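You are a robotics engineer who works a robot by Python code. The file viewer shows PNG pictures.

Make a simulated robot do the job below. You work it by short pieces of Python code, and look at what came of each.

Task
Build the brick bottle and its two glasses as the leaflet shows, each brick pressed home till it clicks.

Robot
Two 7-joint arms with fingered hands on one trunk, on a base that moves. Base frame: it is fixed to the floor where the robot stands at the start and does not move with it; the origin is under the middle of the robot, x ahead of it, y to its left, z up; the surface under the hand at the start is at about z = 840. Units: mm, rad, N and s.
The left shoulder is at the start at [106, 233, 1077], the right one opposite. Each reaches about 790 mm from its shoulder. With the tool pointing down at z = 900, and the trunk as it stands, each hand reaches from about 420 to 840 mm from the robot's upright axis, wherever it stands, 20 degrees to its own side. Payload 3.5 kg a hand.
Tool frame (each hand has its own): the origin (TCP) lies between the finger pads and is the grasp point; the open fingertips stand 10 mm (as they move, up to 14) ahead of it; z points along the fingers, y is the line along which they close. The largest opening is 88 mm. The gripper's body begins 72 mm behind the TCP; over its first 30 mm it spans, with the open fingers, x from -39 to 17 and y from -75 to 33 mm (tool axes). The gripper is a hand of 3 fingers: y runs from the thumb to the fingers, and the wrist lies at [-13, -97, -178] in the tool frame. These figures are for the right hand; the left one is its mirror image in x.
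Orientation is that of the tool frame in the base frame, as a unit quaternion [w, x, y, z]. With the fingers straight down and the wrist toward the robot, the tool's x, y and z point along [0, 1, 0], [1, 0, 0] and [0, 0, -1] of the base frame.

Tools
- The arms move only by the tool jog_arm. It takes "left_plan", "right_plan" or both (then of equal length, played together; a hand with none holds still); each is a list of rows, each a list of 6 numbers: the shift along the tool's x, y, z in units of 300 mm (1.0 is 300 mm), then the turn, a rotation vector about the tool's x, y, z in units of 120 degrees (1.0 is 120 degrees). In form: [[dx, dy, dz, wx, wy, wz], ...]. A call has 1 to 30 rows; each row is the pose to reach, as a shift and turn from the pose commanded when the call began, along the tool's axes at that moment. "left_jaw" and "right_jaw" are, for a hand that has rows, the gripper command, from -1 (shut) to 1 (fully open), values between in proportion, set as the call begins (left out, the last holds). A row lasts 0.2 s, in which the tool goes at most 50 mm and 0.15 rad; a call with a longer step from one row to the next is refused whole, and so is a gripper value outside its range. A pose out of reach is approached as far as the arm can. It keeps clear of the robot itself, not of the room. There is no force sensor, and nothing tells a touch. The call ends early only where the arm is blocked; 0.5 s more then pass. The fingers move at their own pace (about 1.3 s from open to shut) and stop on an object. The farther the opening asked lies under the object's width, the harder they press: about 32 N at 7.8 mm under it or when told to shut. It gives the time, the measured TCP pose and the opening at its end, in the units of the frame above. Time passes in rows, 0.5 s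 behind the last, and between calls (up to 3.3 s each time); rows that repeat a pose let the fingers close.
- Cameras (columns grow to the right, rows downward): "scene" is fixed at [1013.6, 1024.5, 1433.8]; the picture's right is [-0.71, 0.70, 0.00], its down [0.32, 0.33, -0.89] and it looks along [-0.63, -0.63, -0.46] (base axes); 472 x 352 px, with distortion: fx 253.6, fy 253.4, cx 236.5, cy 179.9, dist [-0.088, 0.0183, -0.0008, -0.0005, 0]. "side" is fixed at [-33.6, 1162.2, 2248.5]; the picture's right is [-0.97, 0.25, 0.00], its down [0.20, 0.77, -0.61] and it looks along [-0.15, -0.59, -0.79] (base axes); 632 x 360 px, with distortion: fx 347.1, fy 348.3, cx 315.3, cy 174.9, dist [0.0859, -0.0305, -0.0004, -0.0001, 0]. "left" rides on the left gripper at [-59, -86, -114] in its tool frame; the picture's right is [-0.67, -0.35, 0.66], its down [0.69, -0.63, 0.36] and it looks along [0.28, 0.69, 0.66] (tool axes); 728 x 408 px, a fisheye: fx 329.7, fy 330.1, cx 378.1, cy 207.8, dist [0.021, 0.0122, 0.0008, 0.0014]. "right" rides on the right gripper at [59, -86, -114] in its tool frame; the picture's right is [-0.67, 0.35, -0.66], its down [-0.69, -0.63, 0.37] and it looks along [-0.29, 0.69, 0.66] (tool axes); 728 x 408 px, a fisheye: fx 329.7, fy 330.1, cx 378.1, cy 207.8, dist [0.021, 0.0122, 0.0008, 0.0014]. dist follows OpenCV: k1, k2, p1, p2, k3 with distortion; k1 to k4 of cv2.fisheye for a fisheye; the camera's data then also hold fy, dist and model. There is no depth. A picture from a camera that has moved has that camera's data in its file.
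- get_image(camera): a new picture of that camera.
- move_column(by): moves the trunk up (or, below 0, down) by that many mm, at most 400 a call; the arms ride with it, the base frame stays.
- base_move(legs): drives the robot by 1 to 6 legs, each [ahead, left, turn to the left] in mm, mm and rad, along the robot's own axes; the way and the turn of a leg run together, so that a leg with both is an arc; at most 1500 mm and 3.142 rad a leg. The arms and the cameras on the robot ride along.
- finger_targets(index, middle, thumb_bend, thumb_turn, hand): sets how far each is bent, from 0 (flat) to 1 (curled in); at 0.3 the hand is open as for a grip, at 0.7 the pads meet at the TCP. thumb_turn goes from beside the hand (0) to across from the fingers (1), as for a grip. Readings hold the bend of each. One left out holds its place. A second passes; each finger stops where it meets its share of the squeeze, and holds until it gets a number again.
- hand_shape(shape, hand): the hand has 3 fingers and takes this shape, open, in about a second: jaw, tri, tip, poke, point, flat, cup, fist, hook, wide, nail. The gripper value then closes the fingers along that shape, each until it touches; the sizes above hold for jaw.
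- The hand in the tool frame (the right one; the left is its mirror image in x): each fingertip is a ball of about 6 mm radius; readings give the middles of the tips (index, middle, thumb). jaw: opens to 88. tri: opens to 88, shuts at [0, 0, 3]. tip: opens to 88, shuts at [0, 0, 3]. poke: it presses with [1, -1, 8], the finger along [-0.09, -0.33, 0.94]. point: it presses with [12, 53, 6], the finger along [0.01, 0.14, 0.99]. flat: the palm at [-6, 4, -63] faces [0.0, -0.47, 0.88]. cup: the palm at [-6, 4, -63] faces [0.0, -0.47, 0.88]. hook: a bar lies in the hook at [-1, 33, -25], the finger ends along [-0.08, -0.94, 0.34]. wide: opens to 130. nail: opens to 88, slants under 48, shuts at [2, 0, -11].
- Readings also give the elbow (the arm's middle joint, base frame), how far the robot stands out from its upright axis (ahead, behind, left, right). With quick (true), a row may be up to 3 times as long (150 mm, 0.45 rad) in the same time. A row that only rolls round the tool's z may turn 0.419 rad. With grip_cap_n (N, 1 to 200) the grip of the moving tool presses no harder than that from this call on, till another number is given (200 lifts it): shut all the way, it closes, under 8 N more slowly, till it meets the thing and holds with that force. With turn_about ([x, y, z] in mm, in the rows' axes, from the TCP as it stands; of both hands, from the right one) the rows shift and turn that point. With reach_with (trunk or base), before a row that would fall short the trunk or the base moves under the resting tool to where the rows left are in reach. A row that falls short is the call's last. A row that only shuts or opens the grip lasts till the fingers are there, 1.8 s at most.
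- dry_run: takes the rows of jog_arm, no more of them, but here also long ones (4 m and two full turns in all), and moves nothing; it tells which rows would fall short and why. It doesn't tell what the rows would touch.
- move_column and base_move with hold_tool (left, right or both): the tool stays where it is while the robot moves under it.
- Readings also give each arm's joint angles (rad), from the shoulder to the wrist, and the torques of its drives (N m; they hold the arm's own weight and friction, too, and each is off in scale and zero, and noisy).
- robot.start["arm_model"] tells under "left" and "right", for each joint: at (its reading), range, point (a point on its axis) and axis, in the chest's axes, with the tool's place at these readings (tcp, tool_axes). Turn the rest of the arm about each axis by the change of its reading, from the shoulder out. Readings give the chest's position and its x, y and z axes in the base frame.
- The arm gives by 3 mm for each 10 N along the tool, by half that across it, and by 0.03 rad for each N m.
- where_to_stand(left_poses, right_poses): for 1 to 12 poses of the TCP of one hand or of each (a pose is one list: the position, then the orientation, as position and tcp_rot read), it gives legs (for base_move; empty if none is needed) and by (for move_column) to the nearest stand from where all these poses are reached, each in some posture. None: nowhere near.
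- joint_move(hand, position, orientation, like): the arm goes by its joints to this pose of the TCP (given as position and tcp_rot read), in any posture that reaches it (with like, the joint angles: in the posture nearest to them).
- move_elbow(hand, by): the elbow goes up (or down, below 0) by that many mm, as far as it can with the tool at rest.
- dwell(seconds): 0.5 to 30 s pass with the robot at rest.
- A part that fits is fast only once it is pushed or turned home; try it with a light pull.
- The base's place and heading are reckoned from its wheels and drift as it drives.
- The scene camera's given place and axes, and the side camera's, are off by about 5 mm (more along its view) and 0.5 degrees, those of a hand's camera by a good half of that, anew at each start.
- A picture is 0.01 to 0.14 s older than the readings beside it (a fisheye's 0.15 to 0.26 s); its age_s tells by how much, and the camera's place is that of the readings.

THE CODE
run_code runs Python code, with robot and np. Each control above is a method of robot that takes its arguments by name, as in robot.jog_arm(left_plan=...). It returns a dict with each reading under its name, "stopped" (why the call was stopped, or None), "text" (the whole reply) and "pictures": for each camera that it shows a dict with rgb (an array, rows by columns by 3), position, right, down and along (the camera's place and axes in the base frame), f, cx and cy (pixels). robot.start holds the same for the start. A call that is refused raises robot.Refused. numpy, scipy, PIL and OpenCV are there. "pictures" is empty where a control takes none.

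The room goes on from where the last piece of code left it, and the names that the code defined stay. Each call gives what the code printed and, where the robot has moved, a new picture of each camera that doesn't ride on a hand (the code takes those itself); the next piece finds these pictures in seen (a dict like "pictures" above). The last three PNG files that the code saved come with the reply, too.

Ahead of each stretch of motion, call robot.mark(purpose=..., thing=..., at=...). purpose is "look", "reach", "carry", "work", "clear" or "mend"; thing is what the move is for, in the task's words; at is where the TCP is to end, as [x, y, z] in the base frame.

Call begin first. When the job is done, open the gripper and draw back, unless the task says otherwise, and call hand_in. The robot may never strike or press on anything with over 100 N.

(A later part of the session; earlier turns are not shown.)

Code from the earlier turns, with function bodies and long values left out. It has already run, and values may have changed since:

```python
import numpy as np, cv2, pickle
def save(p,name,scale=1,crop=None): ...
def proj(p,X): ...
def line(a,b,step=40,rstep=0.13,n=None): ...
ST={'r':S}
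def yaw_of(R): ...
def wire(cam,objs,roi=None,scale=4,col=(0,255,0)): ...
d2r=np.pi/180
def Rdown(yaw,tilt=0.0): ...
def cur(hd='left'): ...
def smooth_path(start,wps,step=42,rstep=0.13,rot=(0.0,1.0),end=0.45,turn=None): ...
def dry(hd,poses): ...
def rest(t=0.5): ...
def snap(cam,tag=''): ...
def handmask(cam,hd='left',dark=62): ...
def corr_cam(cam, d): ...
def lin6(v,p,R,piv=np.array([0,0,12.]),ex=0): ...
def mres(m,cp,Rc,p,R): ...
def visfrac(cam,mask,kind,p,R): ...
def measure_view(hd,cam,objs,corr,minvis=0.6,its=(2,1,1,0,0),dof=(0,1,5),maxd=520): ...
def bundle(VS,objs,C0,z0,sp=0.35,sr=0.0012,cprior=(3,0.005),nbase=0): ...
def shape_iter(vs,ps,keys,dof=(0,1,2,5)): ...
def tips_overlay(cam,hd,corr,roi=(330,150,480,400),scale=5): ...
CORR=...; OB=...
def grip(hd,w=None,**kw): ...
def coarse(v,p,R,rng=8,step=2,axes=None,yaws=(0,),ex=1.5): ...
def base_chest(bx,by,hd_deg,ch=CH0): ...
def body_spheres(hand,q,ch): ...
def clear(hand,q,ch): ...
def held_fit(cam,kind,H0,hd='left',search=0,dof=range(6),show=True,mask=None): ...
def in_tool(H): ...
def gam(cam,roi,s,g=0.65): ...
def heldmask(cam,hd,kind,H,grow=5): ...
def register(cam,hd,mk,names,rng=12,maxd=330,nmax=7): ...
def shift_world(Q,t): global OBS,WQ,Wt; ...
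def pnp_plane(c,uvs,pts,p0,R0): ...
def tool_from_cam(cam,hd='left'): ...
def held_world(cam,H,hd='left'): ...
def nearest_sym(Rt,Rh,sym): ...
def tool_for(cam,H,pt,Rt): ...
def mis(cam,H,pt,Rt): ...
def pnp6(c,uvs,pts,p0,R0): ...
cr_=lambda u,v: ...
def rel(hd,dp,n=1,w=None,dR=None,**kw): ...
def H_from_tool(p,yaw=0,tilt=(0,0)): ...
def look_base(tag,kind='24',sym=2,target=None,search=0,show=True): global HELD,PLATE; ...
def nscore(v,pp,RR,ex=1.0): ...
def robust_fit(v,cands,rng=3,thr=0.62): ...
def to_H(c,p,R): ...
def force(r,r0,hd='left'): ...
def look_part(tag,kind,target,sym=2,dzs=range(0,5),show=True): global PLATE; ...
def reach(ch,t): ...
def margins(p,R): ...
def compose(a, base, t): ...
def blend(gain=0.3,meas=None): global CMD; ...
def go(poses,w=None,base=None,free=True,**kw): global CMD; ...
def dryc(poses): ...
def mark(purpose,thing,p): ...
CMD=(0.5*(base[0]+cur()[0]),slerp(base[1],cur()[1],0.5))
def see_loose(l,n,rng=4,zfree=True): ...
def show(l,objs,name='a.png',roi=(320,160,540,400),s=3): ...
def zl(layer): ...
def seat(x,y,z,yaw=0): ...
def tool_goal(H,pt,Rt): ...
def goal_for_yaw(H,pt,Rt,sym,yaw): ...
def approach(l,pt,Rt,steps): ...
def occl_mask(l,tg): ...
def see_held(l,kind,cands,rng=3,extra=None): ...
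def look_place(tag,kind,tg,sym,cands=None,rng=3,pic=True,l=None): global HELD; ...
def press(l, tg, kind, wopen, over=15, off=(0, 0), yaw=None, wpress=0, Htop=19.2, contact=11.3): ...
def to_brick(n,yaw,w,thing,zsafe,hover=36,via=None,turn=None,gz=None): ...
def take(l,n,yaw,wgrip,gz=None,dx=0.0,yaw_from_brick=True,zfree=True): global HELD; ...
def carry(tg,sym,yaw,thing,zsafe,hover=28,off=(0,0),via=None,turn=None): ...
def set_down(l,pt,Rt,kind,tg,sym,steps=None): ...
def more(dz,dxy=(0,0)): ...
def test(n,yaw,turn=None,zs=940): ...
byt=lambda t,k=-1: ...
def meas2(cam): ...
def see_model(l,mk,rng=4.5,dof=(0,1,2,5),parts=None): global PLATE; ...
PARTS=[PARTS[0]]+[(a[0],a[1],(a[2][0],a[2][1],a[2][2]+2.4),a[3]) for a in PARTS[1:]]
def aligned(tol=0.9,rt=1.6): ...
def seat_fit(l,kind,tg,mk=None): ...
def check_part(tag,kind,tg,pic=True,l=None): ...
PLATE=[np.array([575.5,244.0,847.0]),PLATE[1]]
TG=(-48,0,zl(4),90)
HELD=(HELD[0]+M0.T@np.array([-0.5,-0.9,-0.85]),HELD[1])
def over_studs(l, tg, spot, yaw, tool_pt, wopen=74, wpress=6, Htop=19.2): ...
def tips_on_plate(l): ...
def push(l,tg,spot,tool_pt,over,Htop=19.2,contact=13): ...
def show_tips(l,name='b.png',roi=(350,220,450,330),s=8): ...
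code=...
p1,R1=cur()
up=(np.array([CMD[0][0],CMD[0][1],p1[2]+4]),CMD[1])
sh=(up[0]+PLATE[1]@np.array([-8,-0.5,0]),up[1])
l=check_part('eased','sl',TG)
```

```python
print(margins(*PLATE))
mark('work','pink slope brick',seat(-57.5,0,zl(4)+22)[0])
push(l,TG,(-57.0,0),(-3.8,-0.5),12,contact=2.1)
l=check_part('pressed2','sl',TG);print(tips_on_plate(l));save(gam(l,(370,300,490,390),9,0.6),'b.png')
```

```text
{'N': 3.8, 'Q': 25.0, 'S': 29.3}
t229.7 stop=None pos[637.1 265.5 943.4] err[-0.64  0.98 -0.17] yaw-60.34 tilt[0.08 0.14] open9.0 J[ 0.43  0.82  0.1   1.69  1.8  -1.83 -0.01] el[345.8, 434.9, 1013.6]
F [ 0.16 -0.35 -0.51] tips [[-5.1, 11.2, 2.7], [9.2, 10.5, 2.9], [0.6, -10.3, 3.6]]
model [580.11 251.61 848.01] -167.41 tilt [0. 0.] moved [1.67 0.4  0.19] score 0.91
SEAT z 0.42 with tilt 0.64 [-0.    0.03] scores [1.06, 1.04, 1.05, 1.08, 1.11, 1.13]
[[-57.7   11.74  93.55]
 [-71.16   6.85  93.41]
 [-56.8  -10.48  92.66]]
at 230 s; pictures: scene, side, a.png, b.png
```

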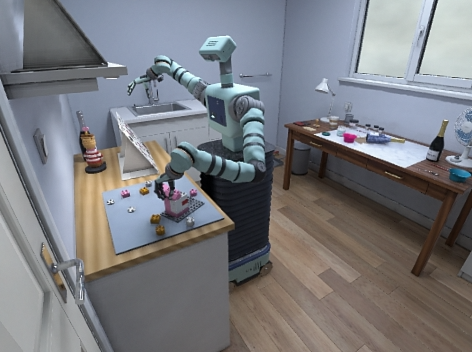

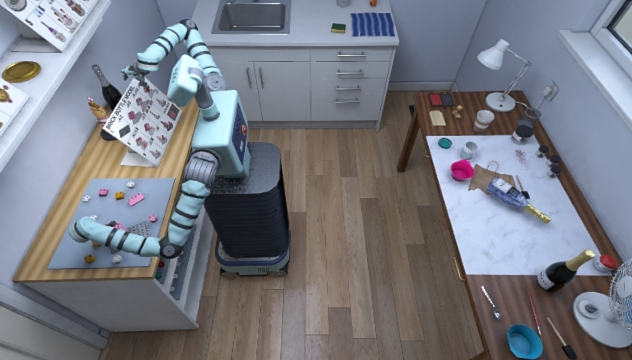

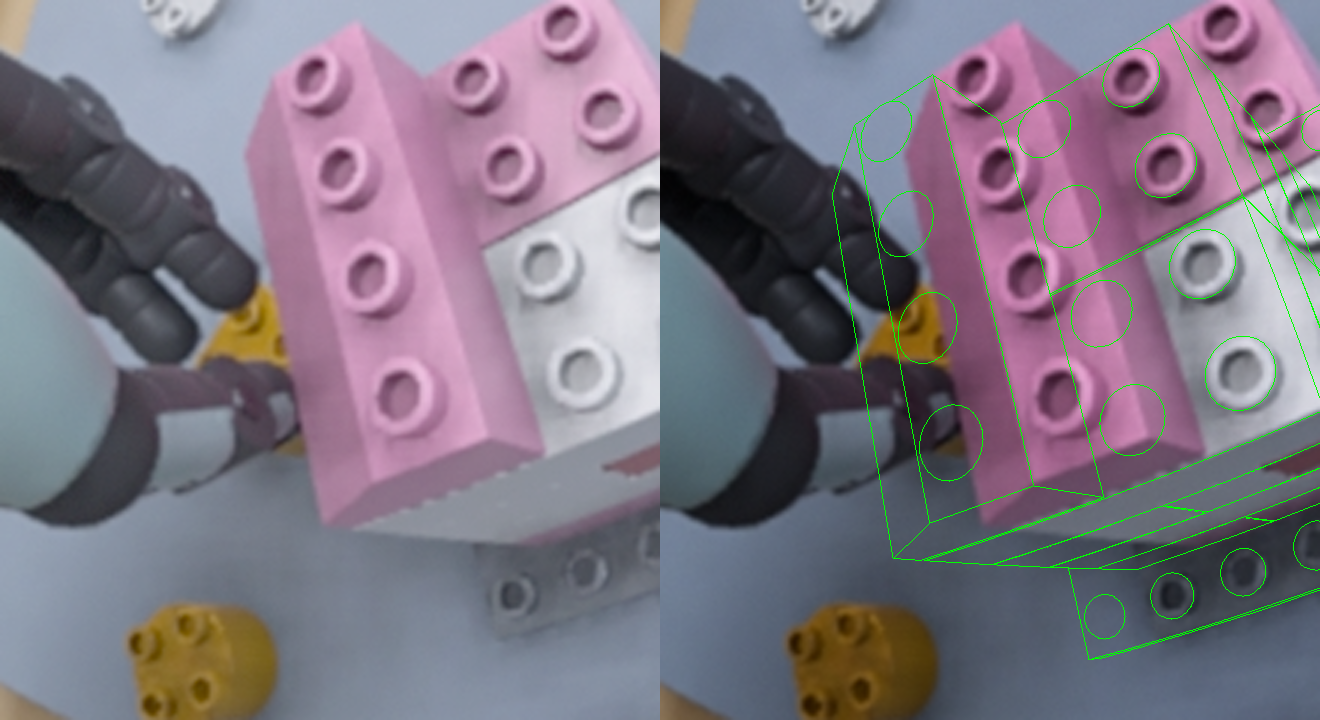

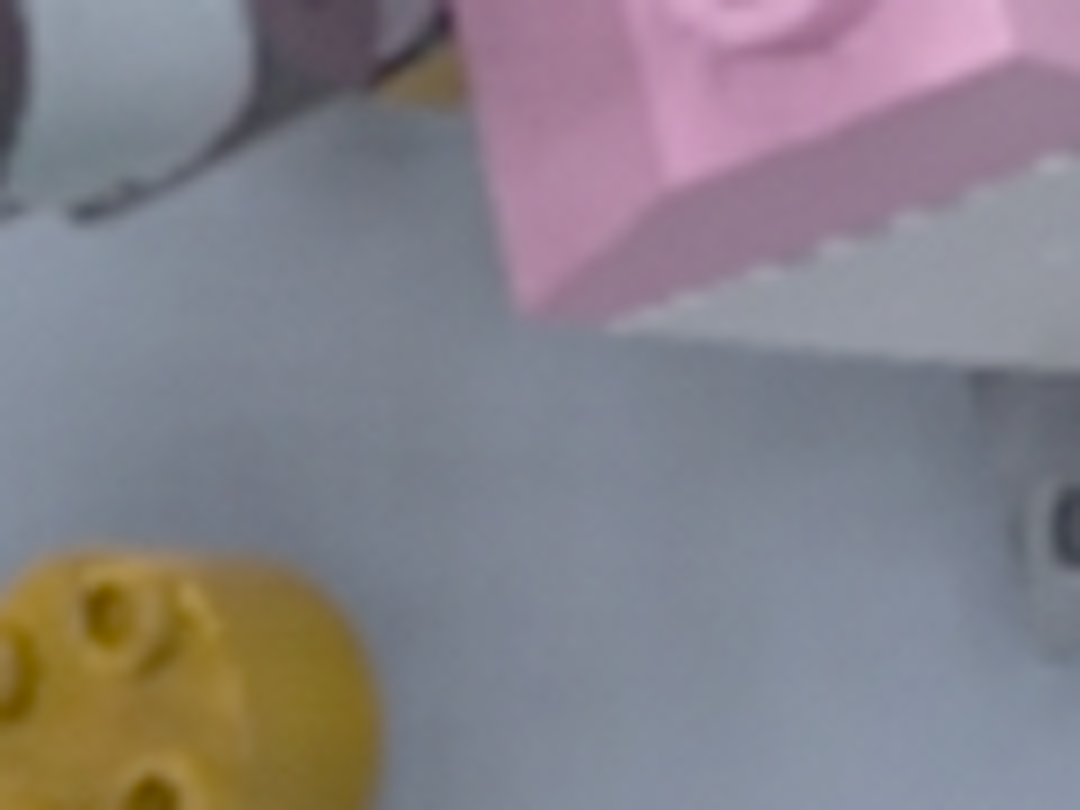

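```python
PLATE=[PLATE[0]+PLATE[1]@np.array([15,0,0.]),PLATE[1]]
l=check_part('pressed2','sl',TG,l=l);print(tips_on_plate(l));print(margins(*PLATE));save(l,'b.png',2)
```

```text
model [564.51 248.06 847.96] -167.43 tilt [0. 0.] moved [-0.96 -0.28 -0.05] score 0.58
SEAT z 1.0 with tilt 0.86 [-0.36 -0.02] scores [0.95, 0.74, 0.47, 0.73, 0.98, 0.98]
[[-73.7   11.65  93.6 ]
 [-87.16   6.76  93.46]
 [-72.8  -10.57  92.71]]
{'N': 17.8, 'Q': 11.2, 'S': 28.9}
at 230 s; pictures: a.png, b.png
```

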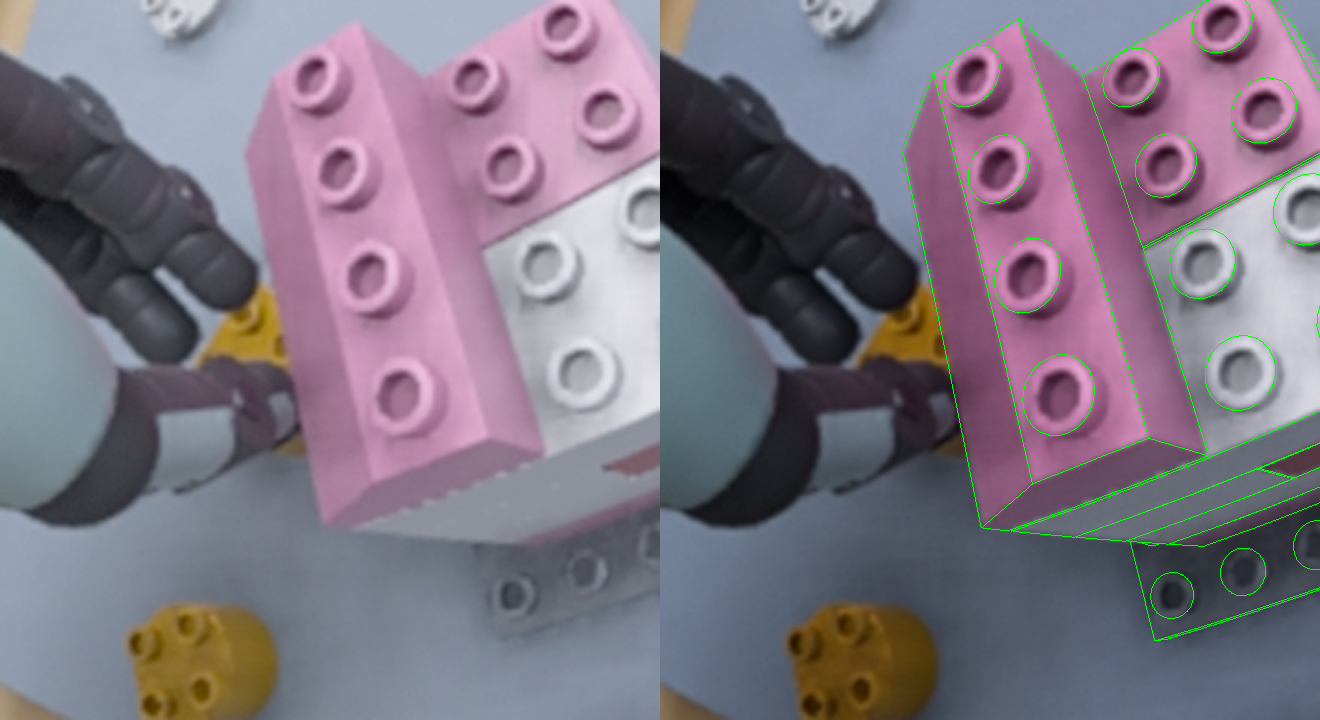

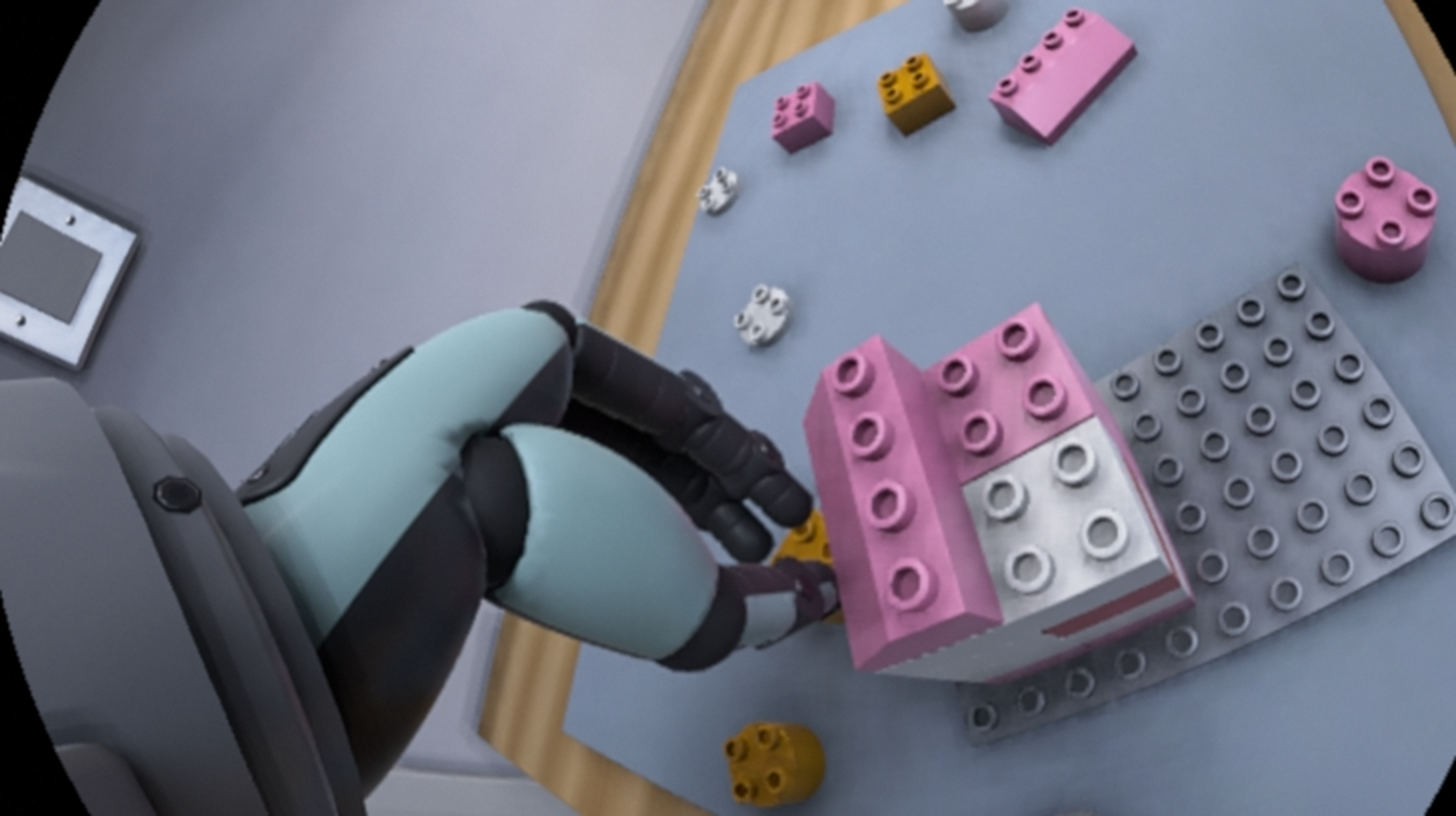

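```python
mark('mend','pink slope brick',seat(-48.5,0,zl(5)+10)[0])
base=tool_from_cam(l);Rv=Rdown((yaw_of(PLATE[1])+90+9.4)*d2r)
c=seat(-48.5,0,zl(5)+17)[0]-Rv@np.array([-4.0,-0.5,0])
path=smooth_path(base,[np.array([base[0][0]+1,base[0][1],c[2]+3]),(c,Rv)],step=14,rot=(0.3,1))
go(path,w=20,base=base,free=False);ST['r0']=rest()
l=check_part('hover2','sl',TG);print(tips_on_plate(l),l['read']['left_fingertips']);show_tips(l)
```

```text
t231.0 stop=None pos[616.2 259.2 967.3] err[ 0.46 -0.45 -0.31] yaw-68.21 tilt[ 0.02 -0.11] open18.0 J[ 0.43  0.88  0.09  1.75  1.96 -1.9  -0.02] el[346.1, 448.6, 1023.9]
model [563.91 249.86 848.17] -167.55 tilt [0. 0.] moved [-0.6   1.8   0.21] score 0.59
SEAT z 0.91 with tilt 0.97 [-0.38  0.56] scores [0.88, 0.7, 0.55, 0.73, 0.92, 0.95]
[[-48.55  17.07 116.63]
 [-63.12  15.68 115.43]
 [-49.28 -14.17 116.17]] [[-6.3, 15.0, 3.0], [8.3, 16.0, 4.2], [-0.5, -15.7, 3.4]]
at 231 s; pictures: scene, side, a.png, b.png
```

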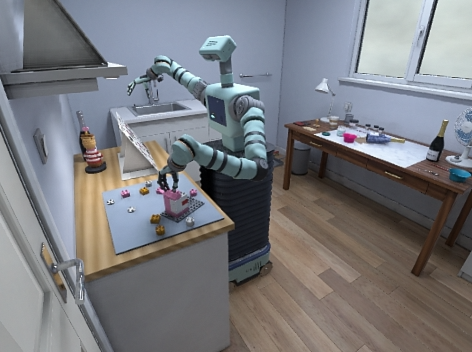

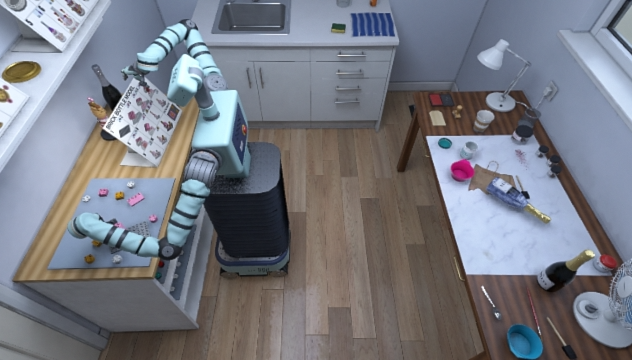

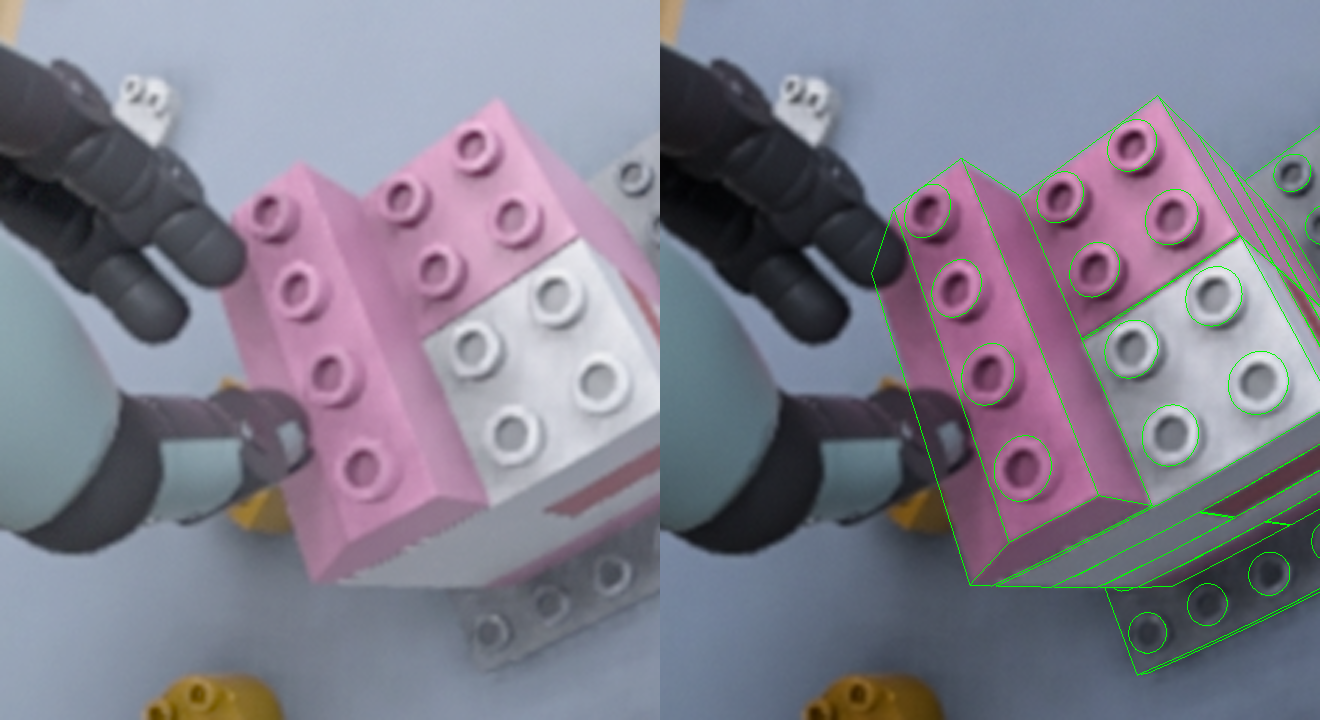

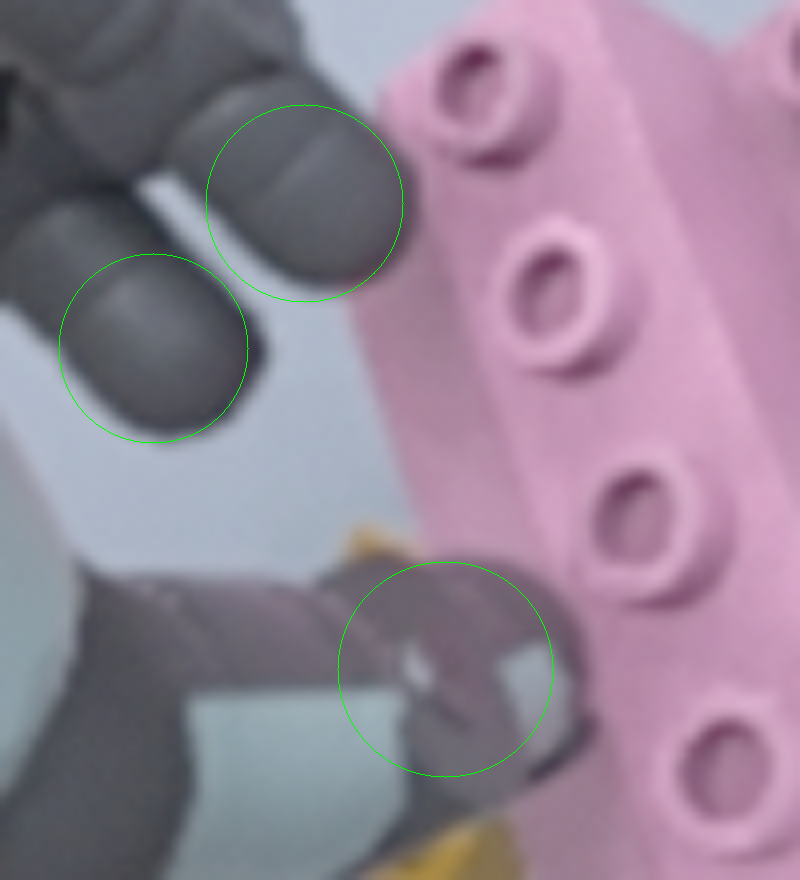

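```python
mark('work','pink slope brick',seat(-48,0,zl(5)+9)[0])
push(l,TG,(-47.8,-0.7),(-4.6,-0.35),15.5,contact=7.2)
l=check_part('pressed3','sl',TG);print(tips_on_plate(l));save(gam(l,(370,290,490,380),9,0.6),'b.png')
```

```text
t233.1 stop=None pos[613.3 261.5 960.3] err[-1.53 -0.74 14.78] yaw-68.21 tilt[-0.2   0.43] open18.9 J[ 0.44  0.86  0.1   1.72  1.95 -1.92 -0.03] el[345.5, 440.7, 1020.5]
F [ 1.56  2.55 35.36] tips [[-4.7, 14.3, 2.8], [8.3, 16.0, 4.2], [1.3, -16.8, 2.6]]
model [563.67 249.71 848.05] -167.51 tilt [0. 0.] moved [-0.23 -0.15 -0.11] score 0.58
SEAT z -0.19 with tilt -0.2 [-0.36  0.42] scores [0.75, 0.63, 0.81, 0.94, 0.95, 0.98]
[[-48.84  14.82 109.75]
 [-61.94  14.38 108.33]
 [-49.72 -16.84 110.22]]
at 233 s; pictures: scene, side, a.png, b.png
```

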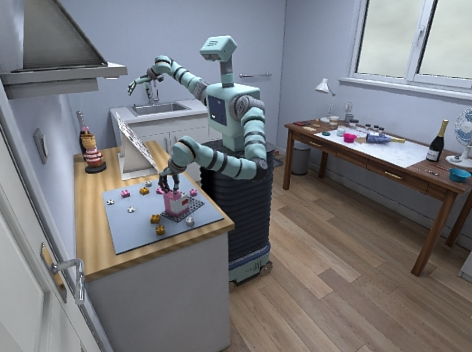

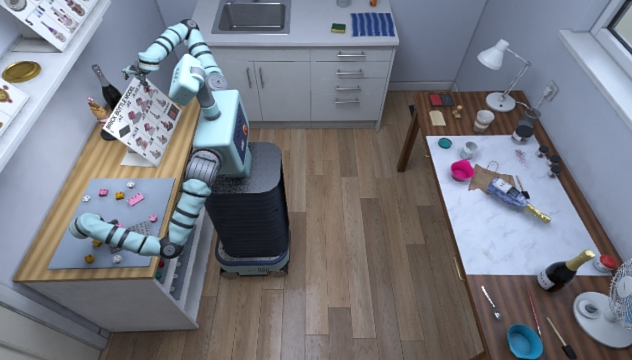

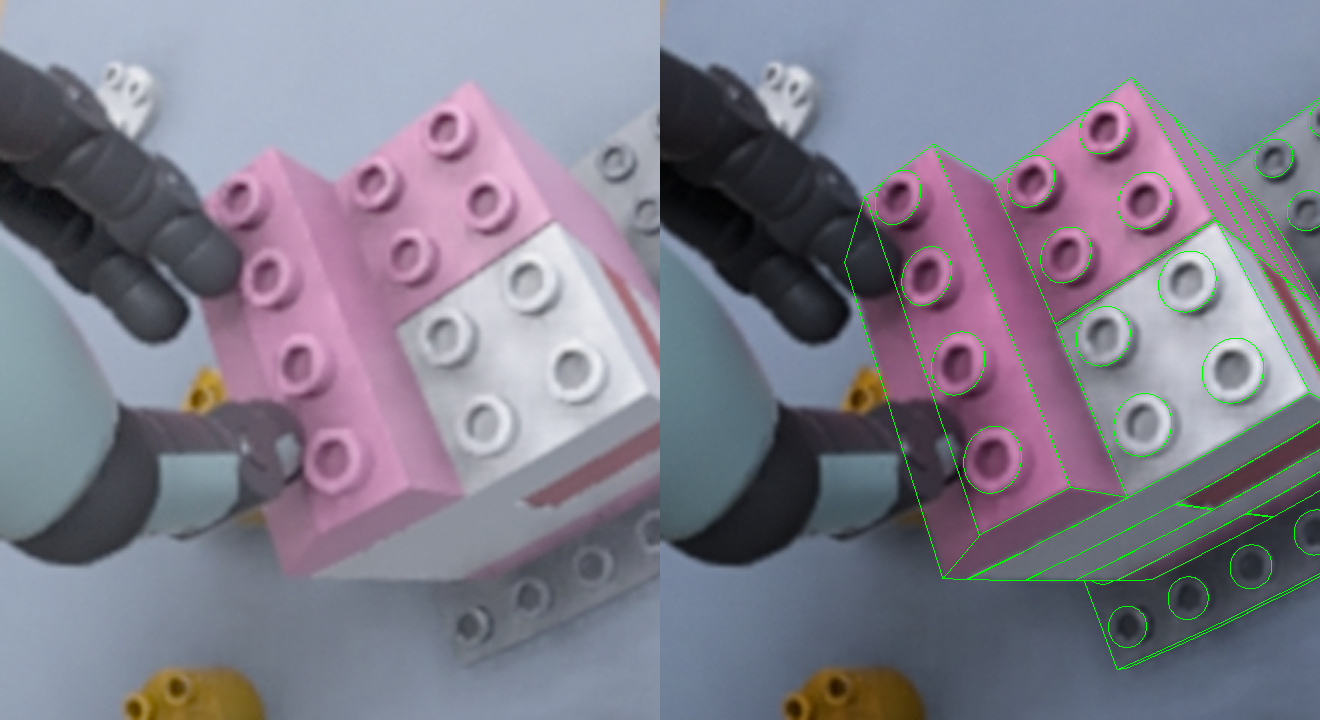

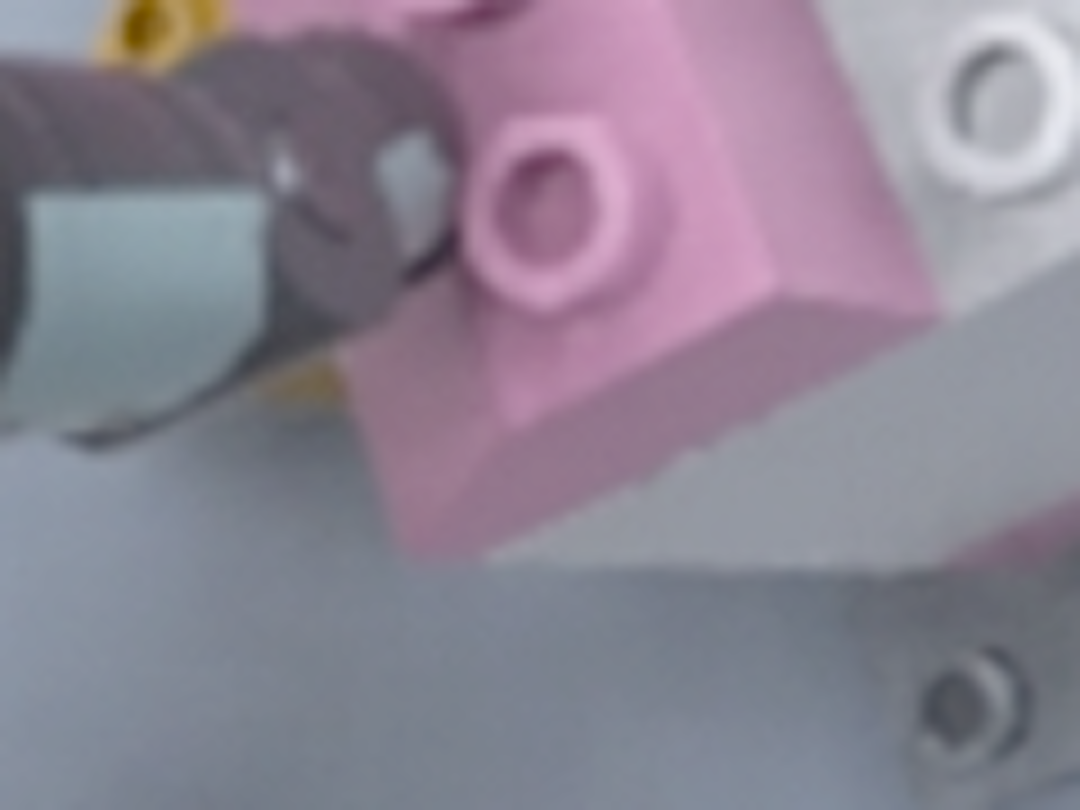

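```python
PARTS.append(('pinks1','sl',(-48,0,zl(4)),np.pi/2))
l=to_brick('H',-149.5,78,'pink slope brick',985,gz=15)
if l is not None:
    p,R=see_loose(l,'H');c=corr_cam(l,CORR['left']);save(l,'b.png',2);save(wire(c,[(OB['H'][0],p,R)]),'a.png')
```

```text
14 every row is in reach
t238.2 stop=None pos[548.6  57.5 897.7] err[ 0.11 -1.02 -0.58] yaw-149.59 tilt[-0.31 -0.08] open79.0 J[ 0.88  0.51 -0.53  1.38  2.41 -2.4  -0.65] el[431.7, 296.1, 1024.4]
H seen at [544.58  59.11 846.17] 30.6 diff [-3.9   0.59 -1.11] score 0.31
at 239 s; pictures: scene, side, b.png, a.png
```

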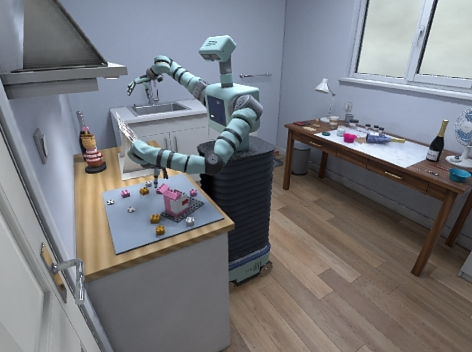

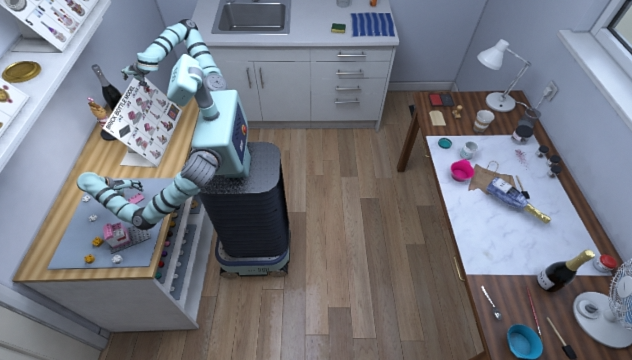

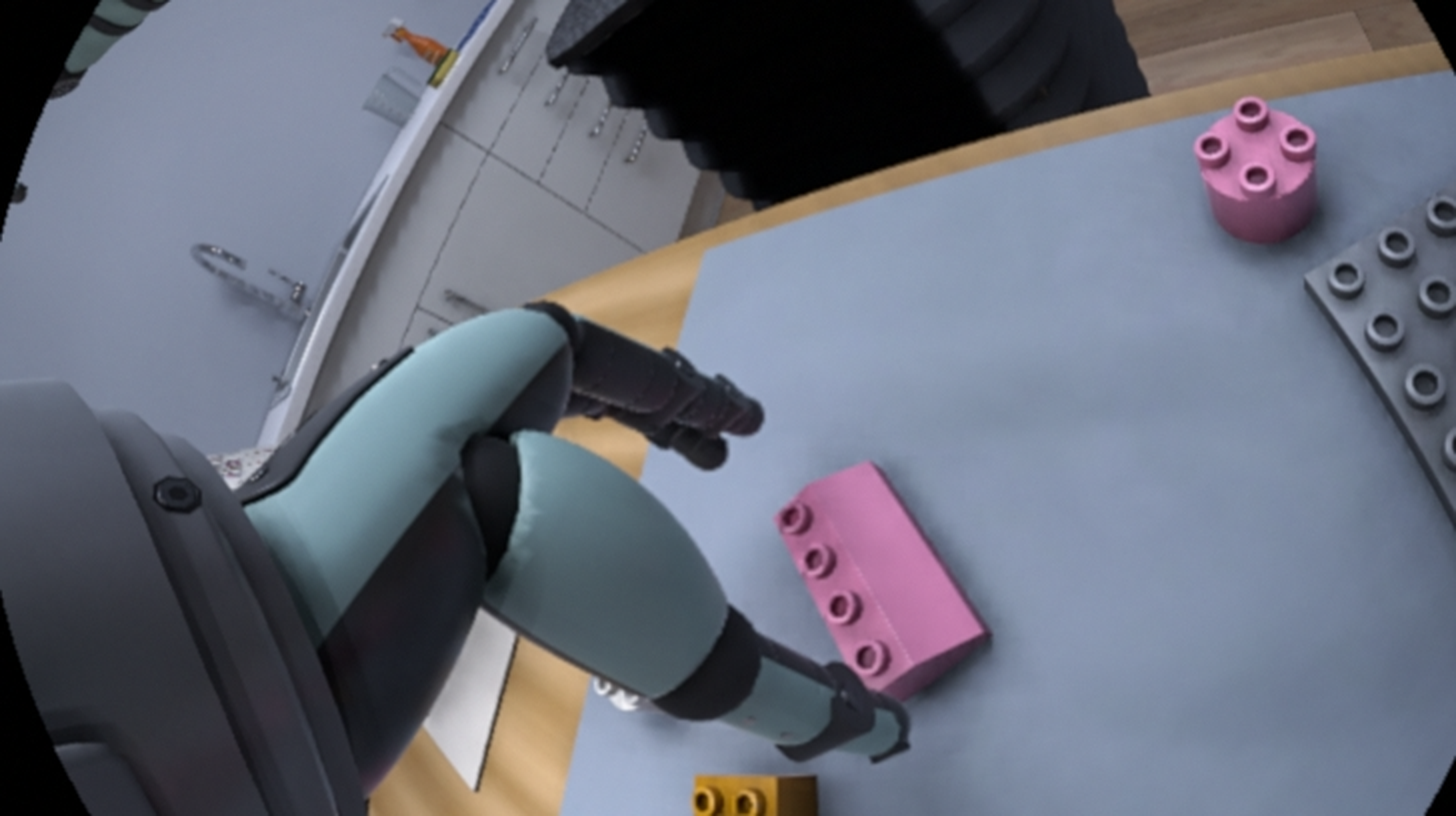

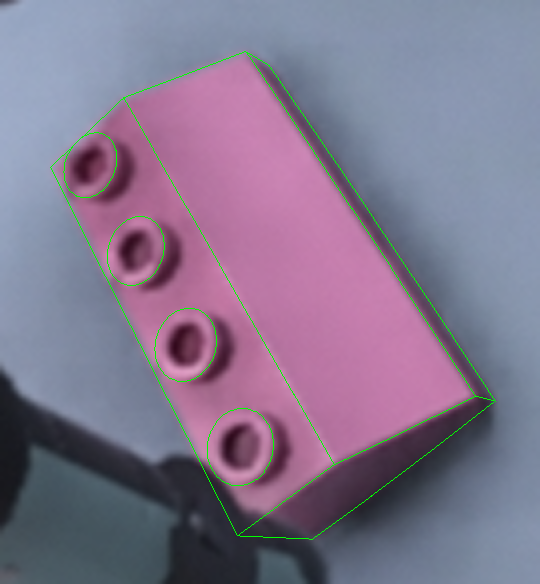

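```python
l=take(l,'H',-149.5,57,gz=15.3,dx=-4.7)
TG=(-16,0,zl(4),-90)
a=in_tool(HELD)
if np.abs(a[1]).max()<5 and abs(a[0][0]+3.4)<4:
    if carry(TG,1,-77,'pink slope brick',988,hover=29,off=(3,0)):
        l,pt,Rt=look_place('hov','sl',TG,1)
```

```text
H seen at [544.58  59.11 846.17] 30.6 diff [-3.9   0.59 -1.11] score 0.31
t239.5 stop=None pos[547.2  55.7 862.2] err[ 1.58 -0.07  0.73] yaw-149.59 tilt[0.16 0.04] open79.0 J[ 0.83  0.45 -0.5   1.33  2.29 -2.38 -0.74] el[421.1, 285.6, 1006.9]
t 240.8 open 59.8 tips [[-5.0, 35.6, 4.5], [10.2, 35.8, 2.3], [-1.0, -34.6, 3.4]] bend [0.42, 0.43, 0.46, 0.99] pos [547.3, 55.8, 862.6] None
held [-2.72  0.98 16.28] tilt [-0.77  0.05] yaw -90.3 score 0.37 open 58.2
13 every row is in reach goal [579.03 254.11 976.74] -77.9 [-0.74 -0.21]
t245.2 stop=None pos[578.9 254.7 975.3] err[-0.13  0.59 -1.44] yaw-77.94 tilt[-0.52 -0.52] open60.0 J[ 0.38  0.98  0.05  1.83  2.13 -1.88 -0.1 ] el[333.5, 473.0, 1041.9]
model [563.48 249.04 848.23] -167.37 tilt [0. 0.] moved [-0.2  -0.67  0.18] score 0.67
held [-2.04  1.23 16.79] tilt [-1.48 -0.04] yaw -90.2 score 0.51 open 58.8
MIS (plate axes) [ 3.01  0.31 28.34] rot [ 0.46  0.74 -0.23]
at 246 s; pictures: scene, side, b.png, a.png
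```

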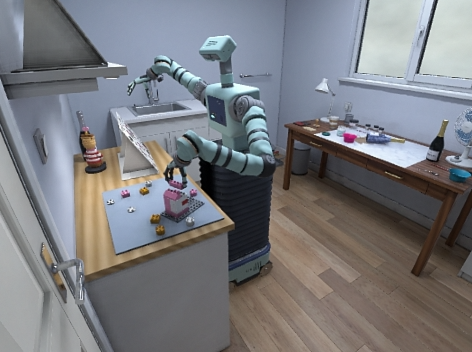

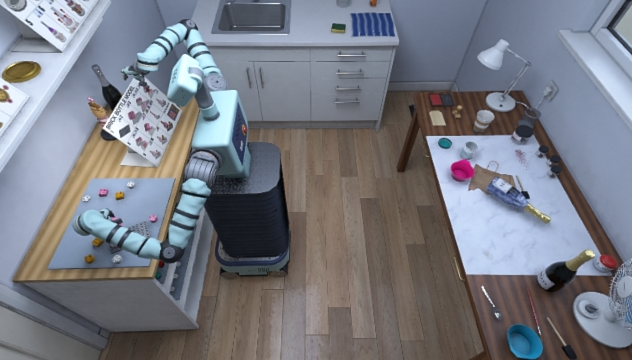

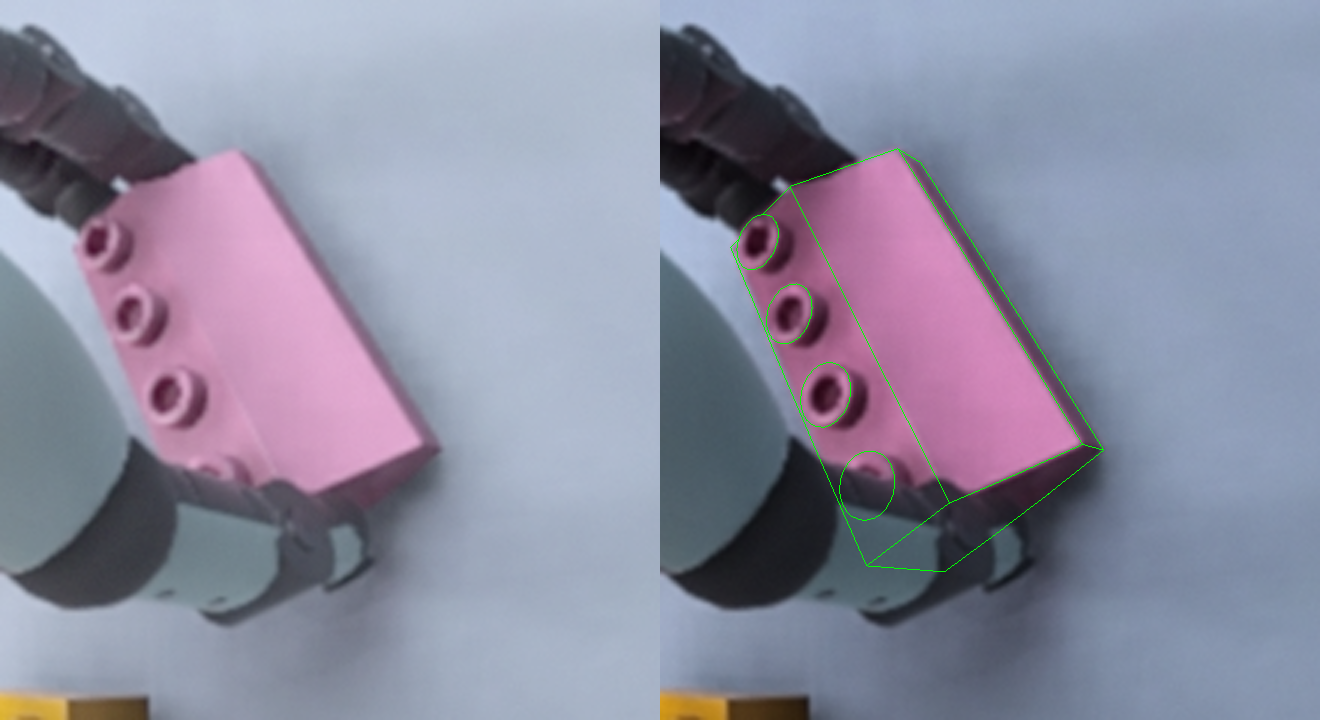

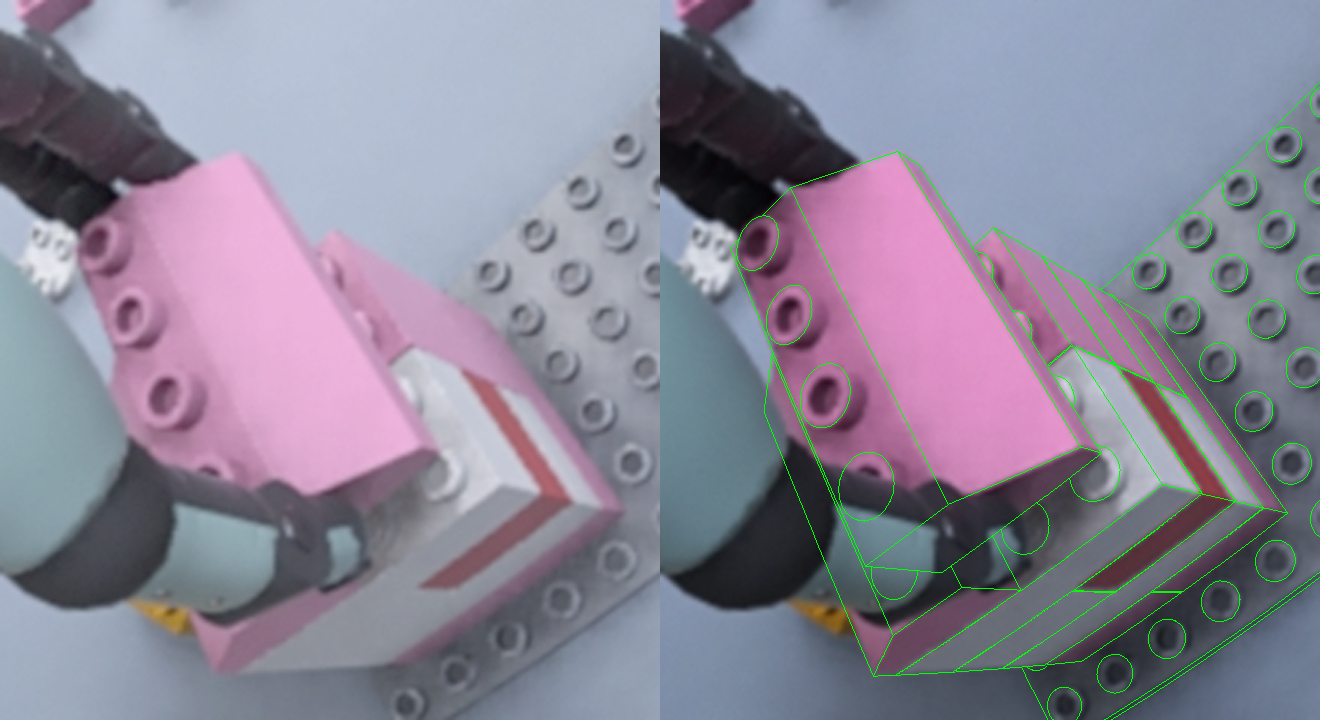

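```python
path,base=approach(l,pt,Rt,[(3,0,22),(2.8,0,14),(2,0,9),(1.3,0,6.8)]);go(path,base=base);rest()
l,pt,Rt=look_place('near','sl',TG,1)
```

```text
t247.0 stop=None pos[580.  255.4 954.8] err[ 0.03  1.42 -0.41] yaw-77.38 tilt[-1.4   0.19] open59.2 J[ 0.37  0.94  0.05  1.81  2.08 -1.88 -0.12] el[330.5, 465.7, 1029.6]
model [563.71 249.46 846.9 ] -167.35 tilt [0. 0.] moved [ 0.24  0.42 -1.32] score 0.66
held [-2.24  1.   16.34] tilt [-1.08  0.11] yaw -90.5 score 0.5 open 59.0
MIS (plate axes) [ 1.92 -0.91  8.5 ] rot [-0.38 -0.28  0.52]
at 247 s; pictures: scene, side, a.png
```

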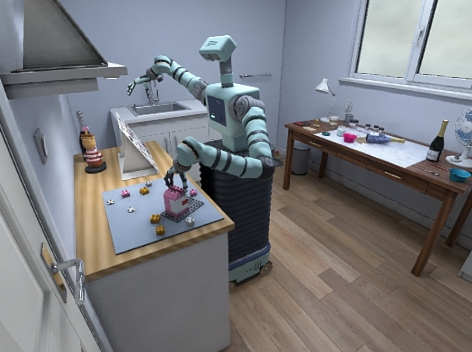

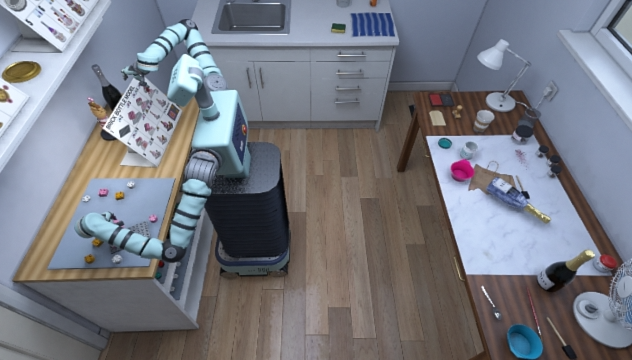

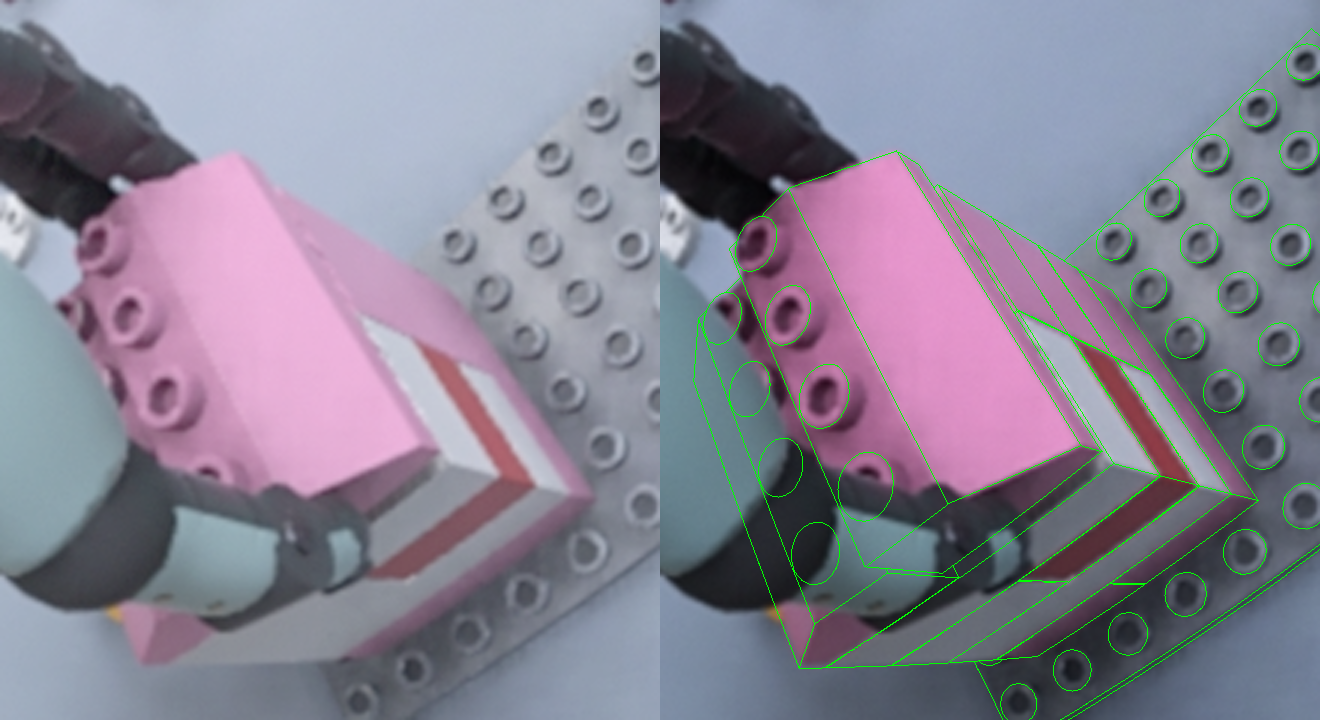

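```python
pt=pt+PLATE[1]@np.array([0.27,-0.38,0.6])
l,pt,Rt=set_down(l,pt,Rt,'sl',TG,1,[(0.6,0,6.2),(0.2,0,4.8),(0.1,0,3.2),(0.1,0,1.6)])
if aligned():
    mark('work','pink slope brick',seat(-16,0,zl(5)+9)[0])
    l=over_studs(l,TG,(-16.2,0),yaw_of(PLATE[1])+90-16.0,(3.2,-0.3),wpress=20)
    l=check_part('x','sl',TG,l=l);print(tips_on_plate(l),l['read']['left_fingertips']);show_tips(l)
```

```text
t248.8 stop=None pos[582.1 254.2 948.9] err[ 0.95 -0.6   0.05] yaw-77.82 tilt[-1.   -0.34] open61.5 J[ 0.37  0.92  0.05  1.79  2.07 -1.88 -0.15] el[329.2, 462.9, 1029.0]
F [0.   0.42 1.88]
model [564.85 249.09 846.97] -167.25 tilt [0. 0.] moved [ 1.13 -0.38  0.07] score 0.63
held [-2.07  1.31 16.31] tilt [-1.91  0.24] yaw -90.6 score 0.52 open 58.3
MIS (plate axes) [-0.43  0.52  2.8 ] rot [-0.05  0.8   0.01]
t250.6 stop=None pos[579.8 253.6 972.2] err[-0.43  0.31 -0.42] yaw-77.94 tilt[-0.01  0.11] open75.0 J[ 0.38  0.97  0.05  1.84  2.11 -1.88 -0.1 ] el[333.1, 471.3, 1039.4]
t251.8 stop=None pos[578.3 252.6 971.4] err[ 0.86  0.06 -0.22] yaw-93.44 tilt[-0.23  0.01] open20.6 J[ 0.46  0.98 -0.01  1.73  2.3  -2.02 -0.28] el[352.2, 462.0, 1044.4]
model [565.15 249.9  848.56] -167.44 tilt [0. 0.] moved [0.3  0.82 1.59] score 0.6
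SEAT z 3.81 with tilt 3.0 [-0.91 -0.57] scores [1.18, 1.11, 1.04, 0.96, 0.87, 0.87]
[[ -5.19  13.94 122.06]
 [-16.97  18.21 121.42]
 [-17.71 -14.84 123.15]] [[-4.2, 15.3, 3.2], [8.3, 16.2, 3.8], [0.0, -15.8, 2.0]]
at 252 s; pictures: scene, side, a.png, b.png
```

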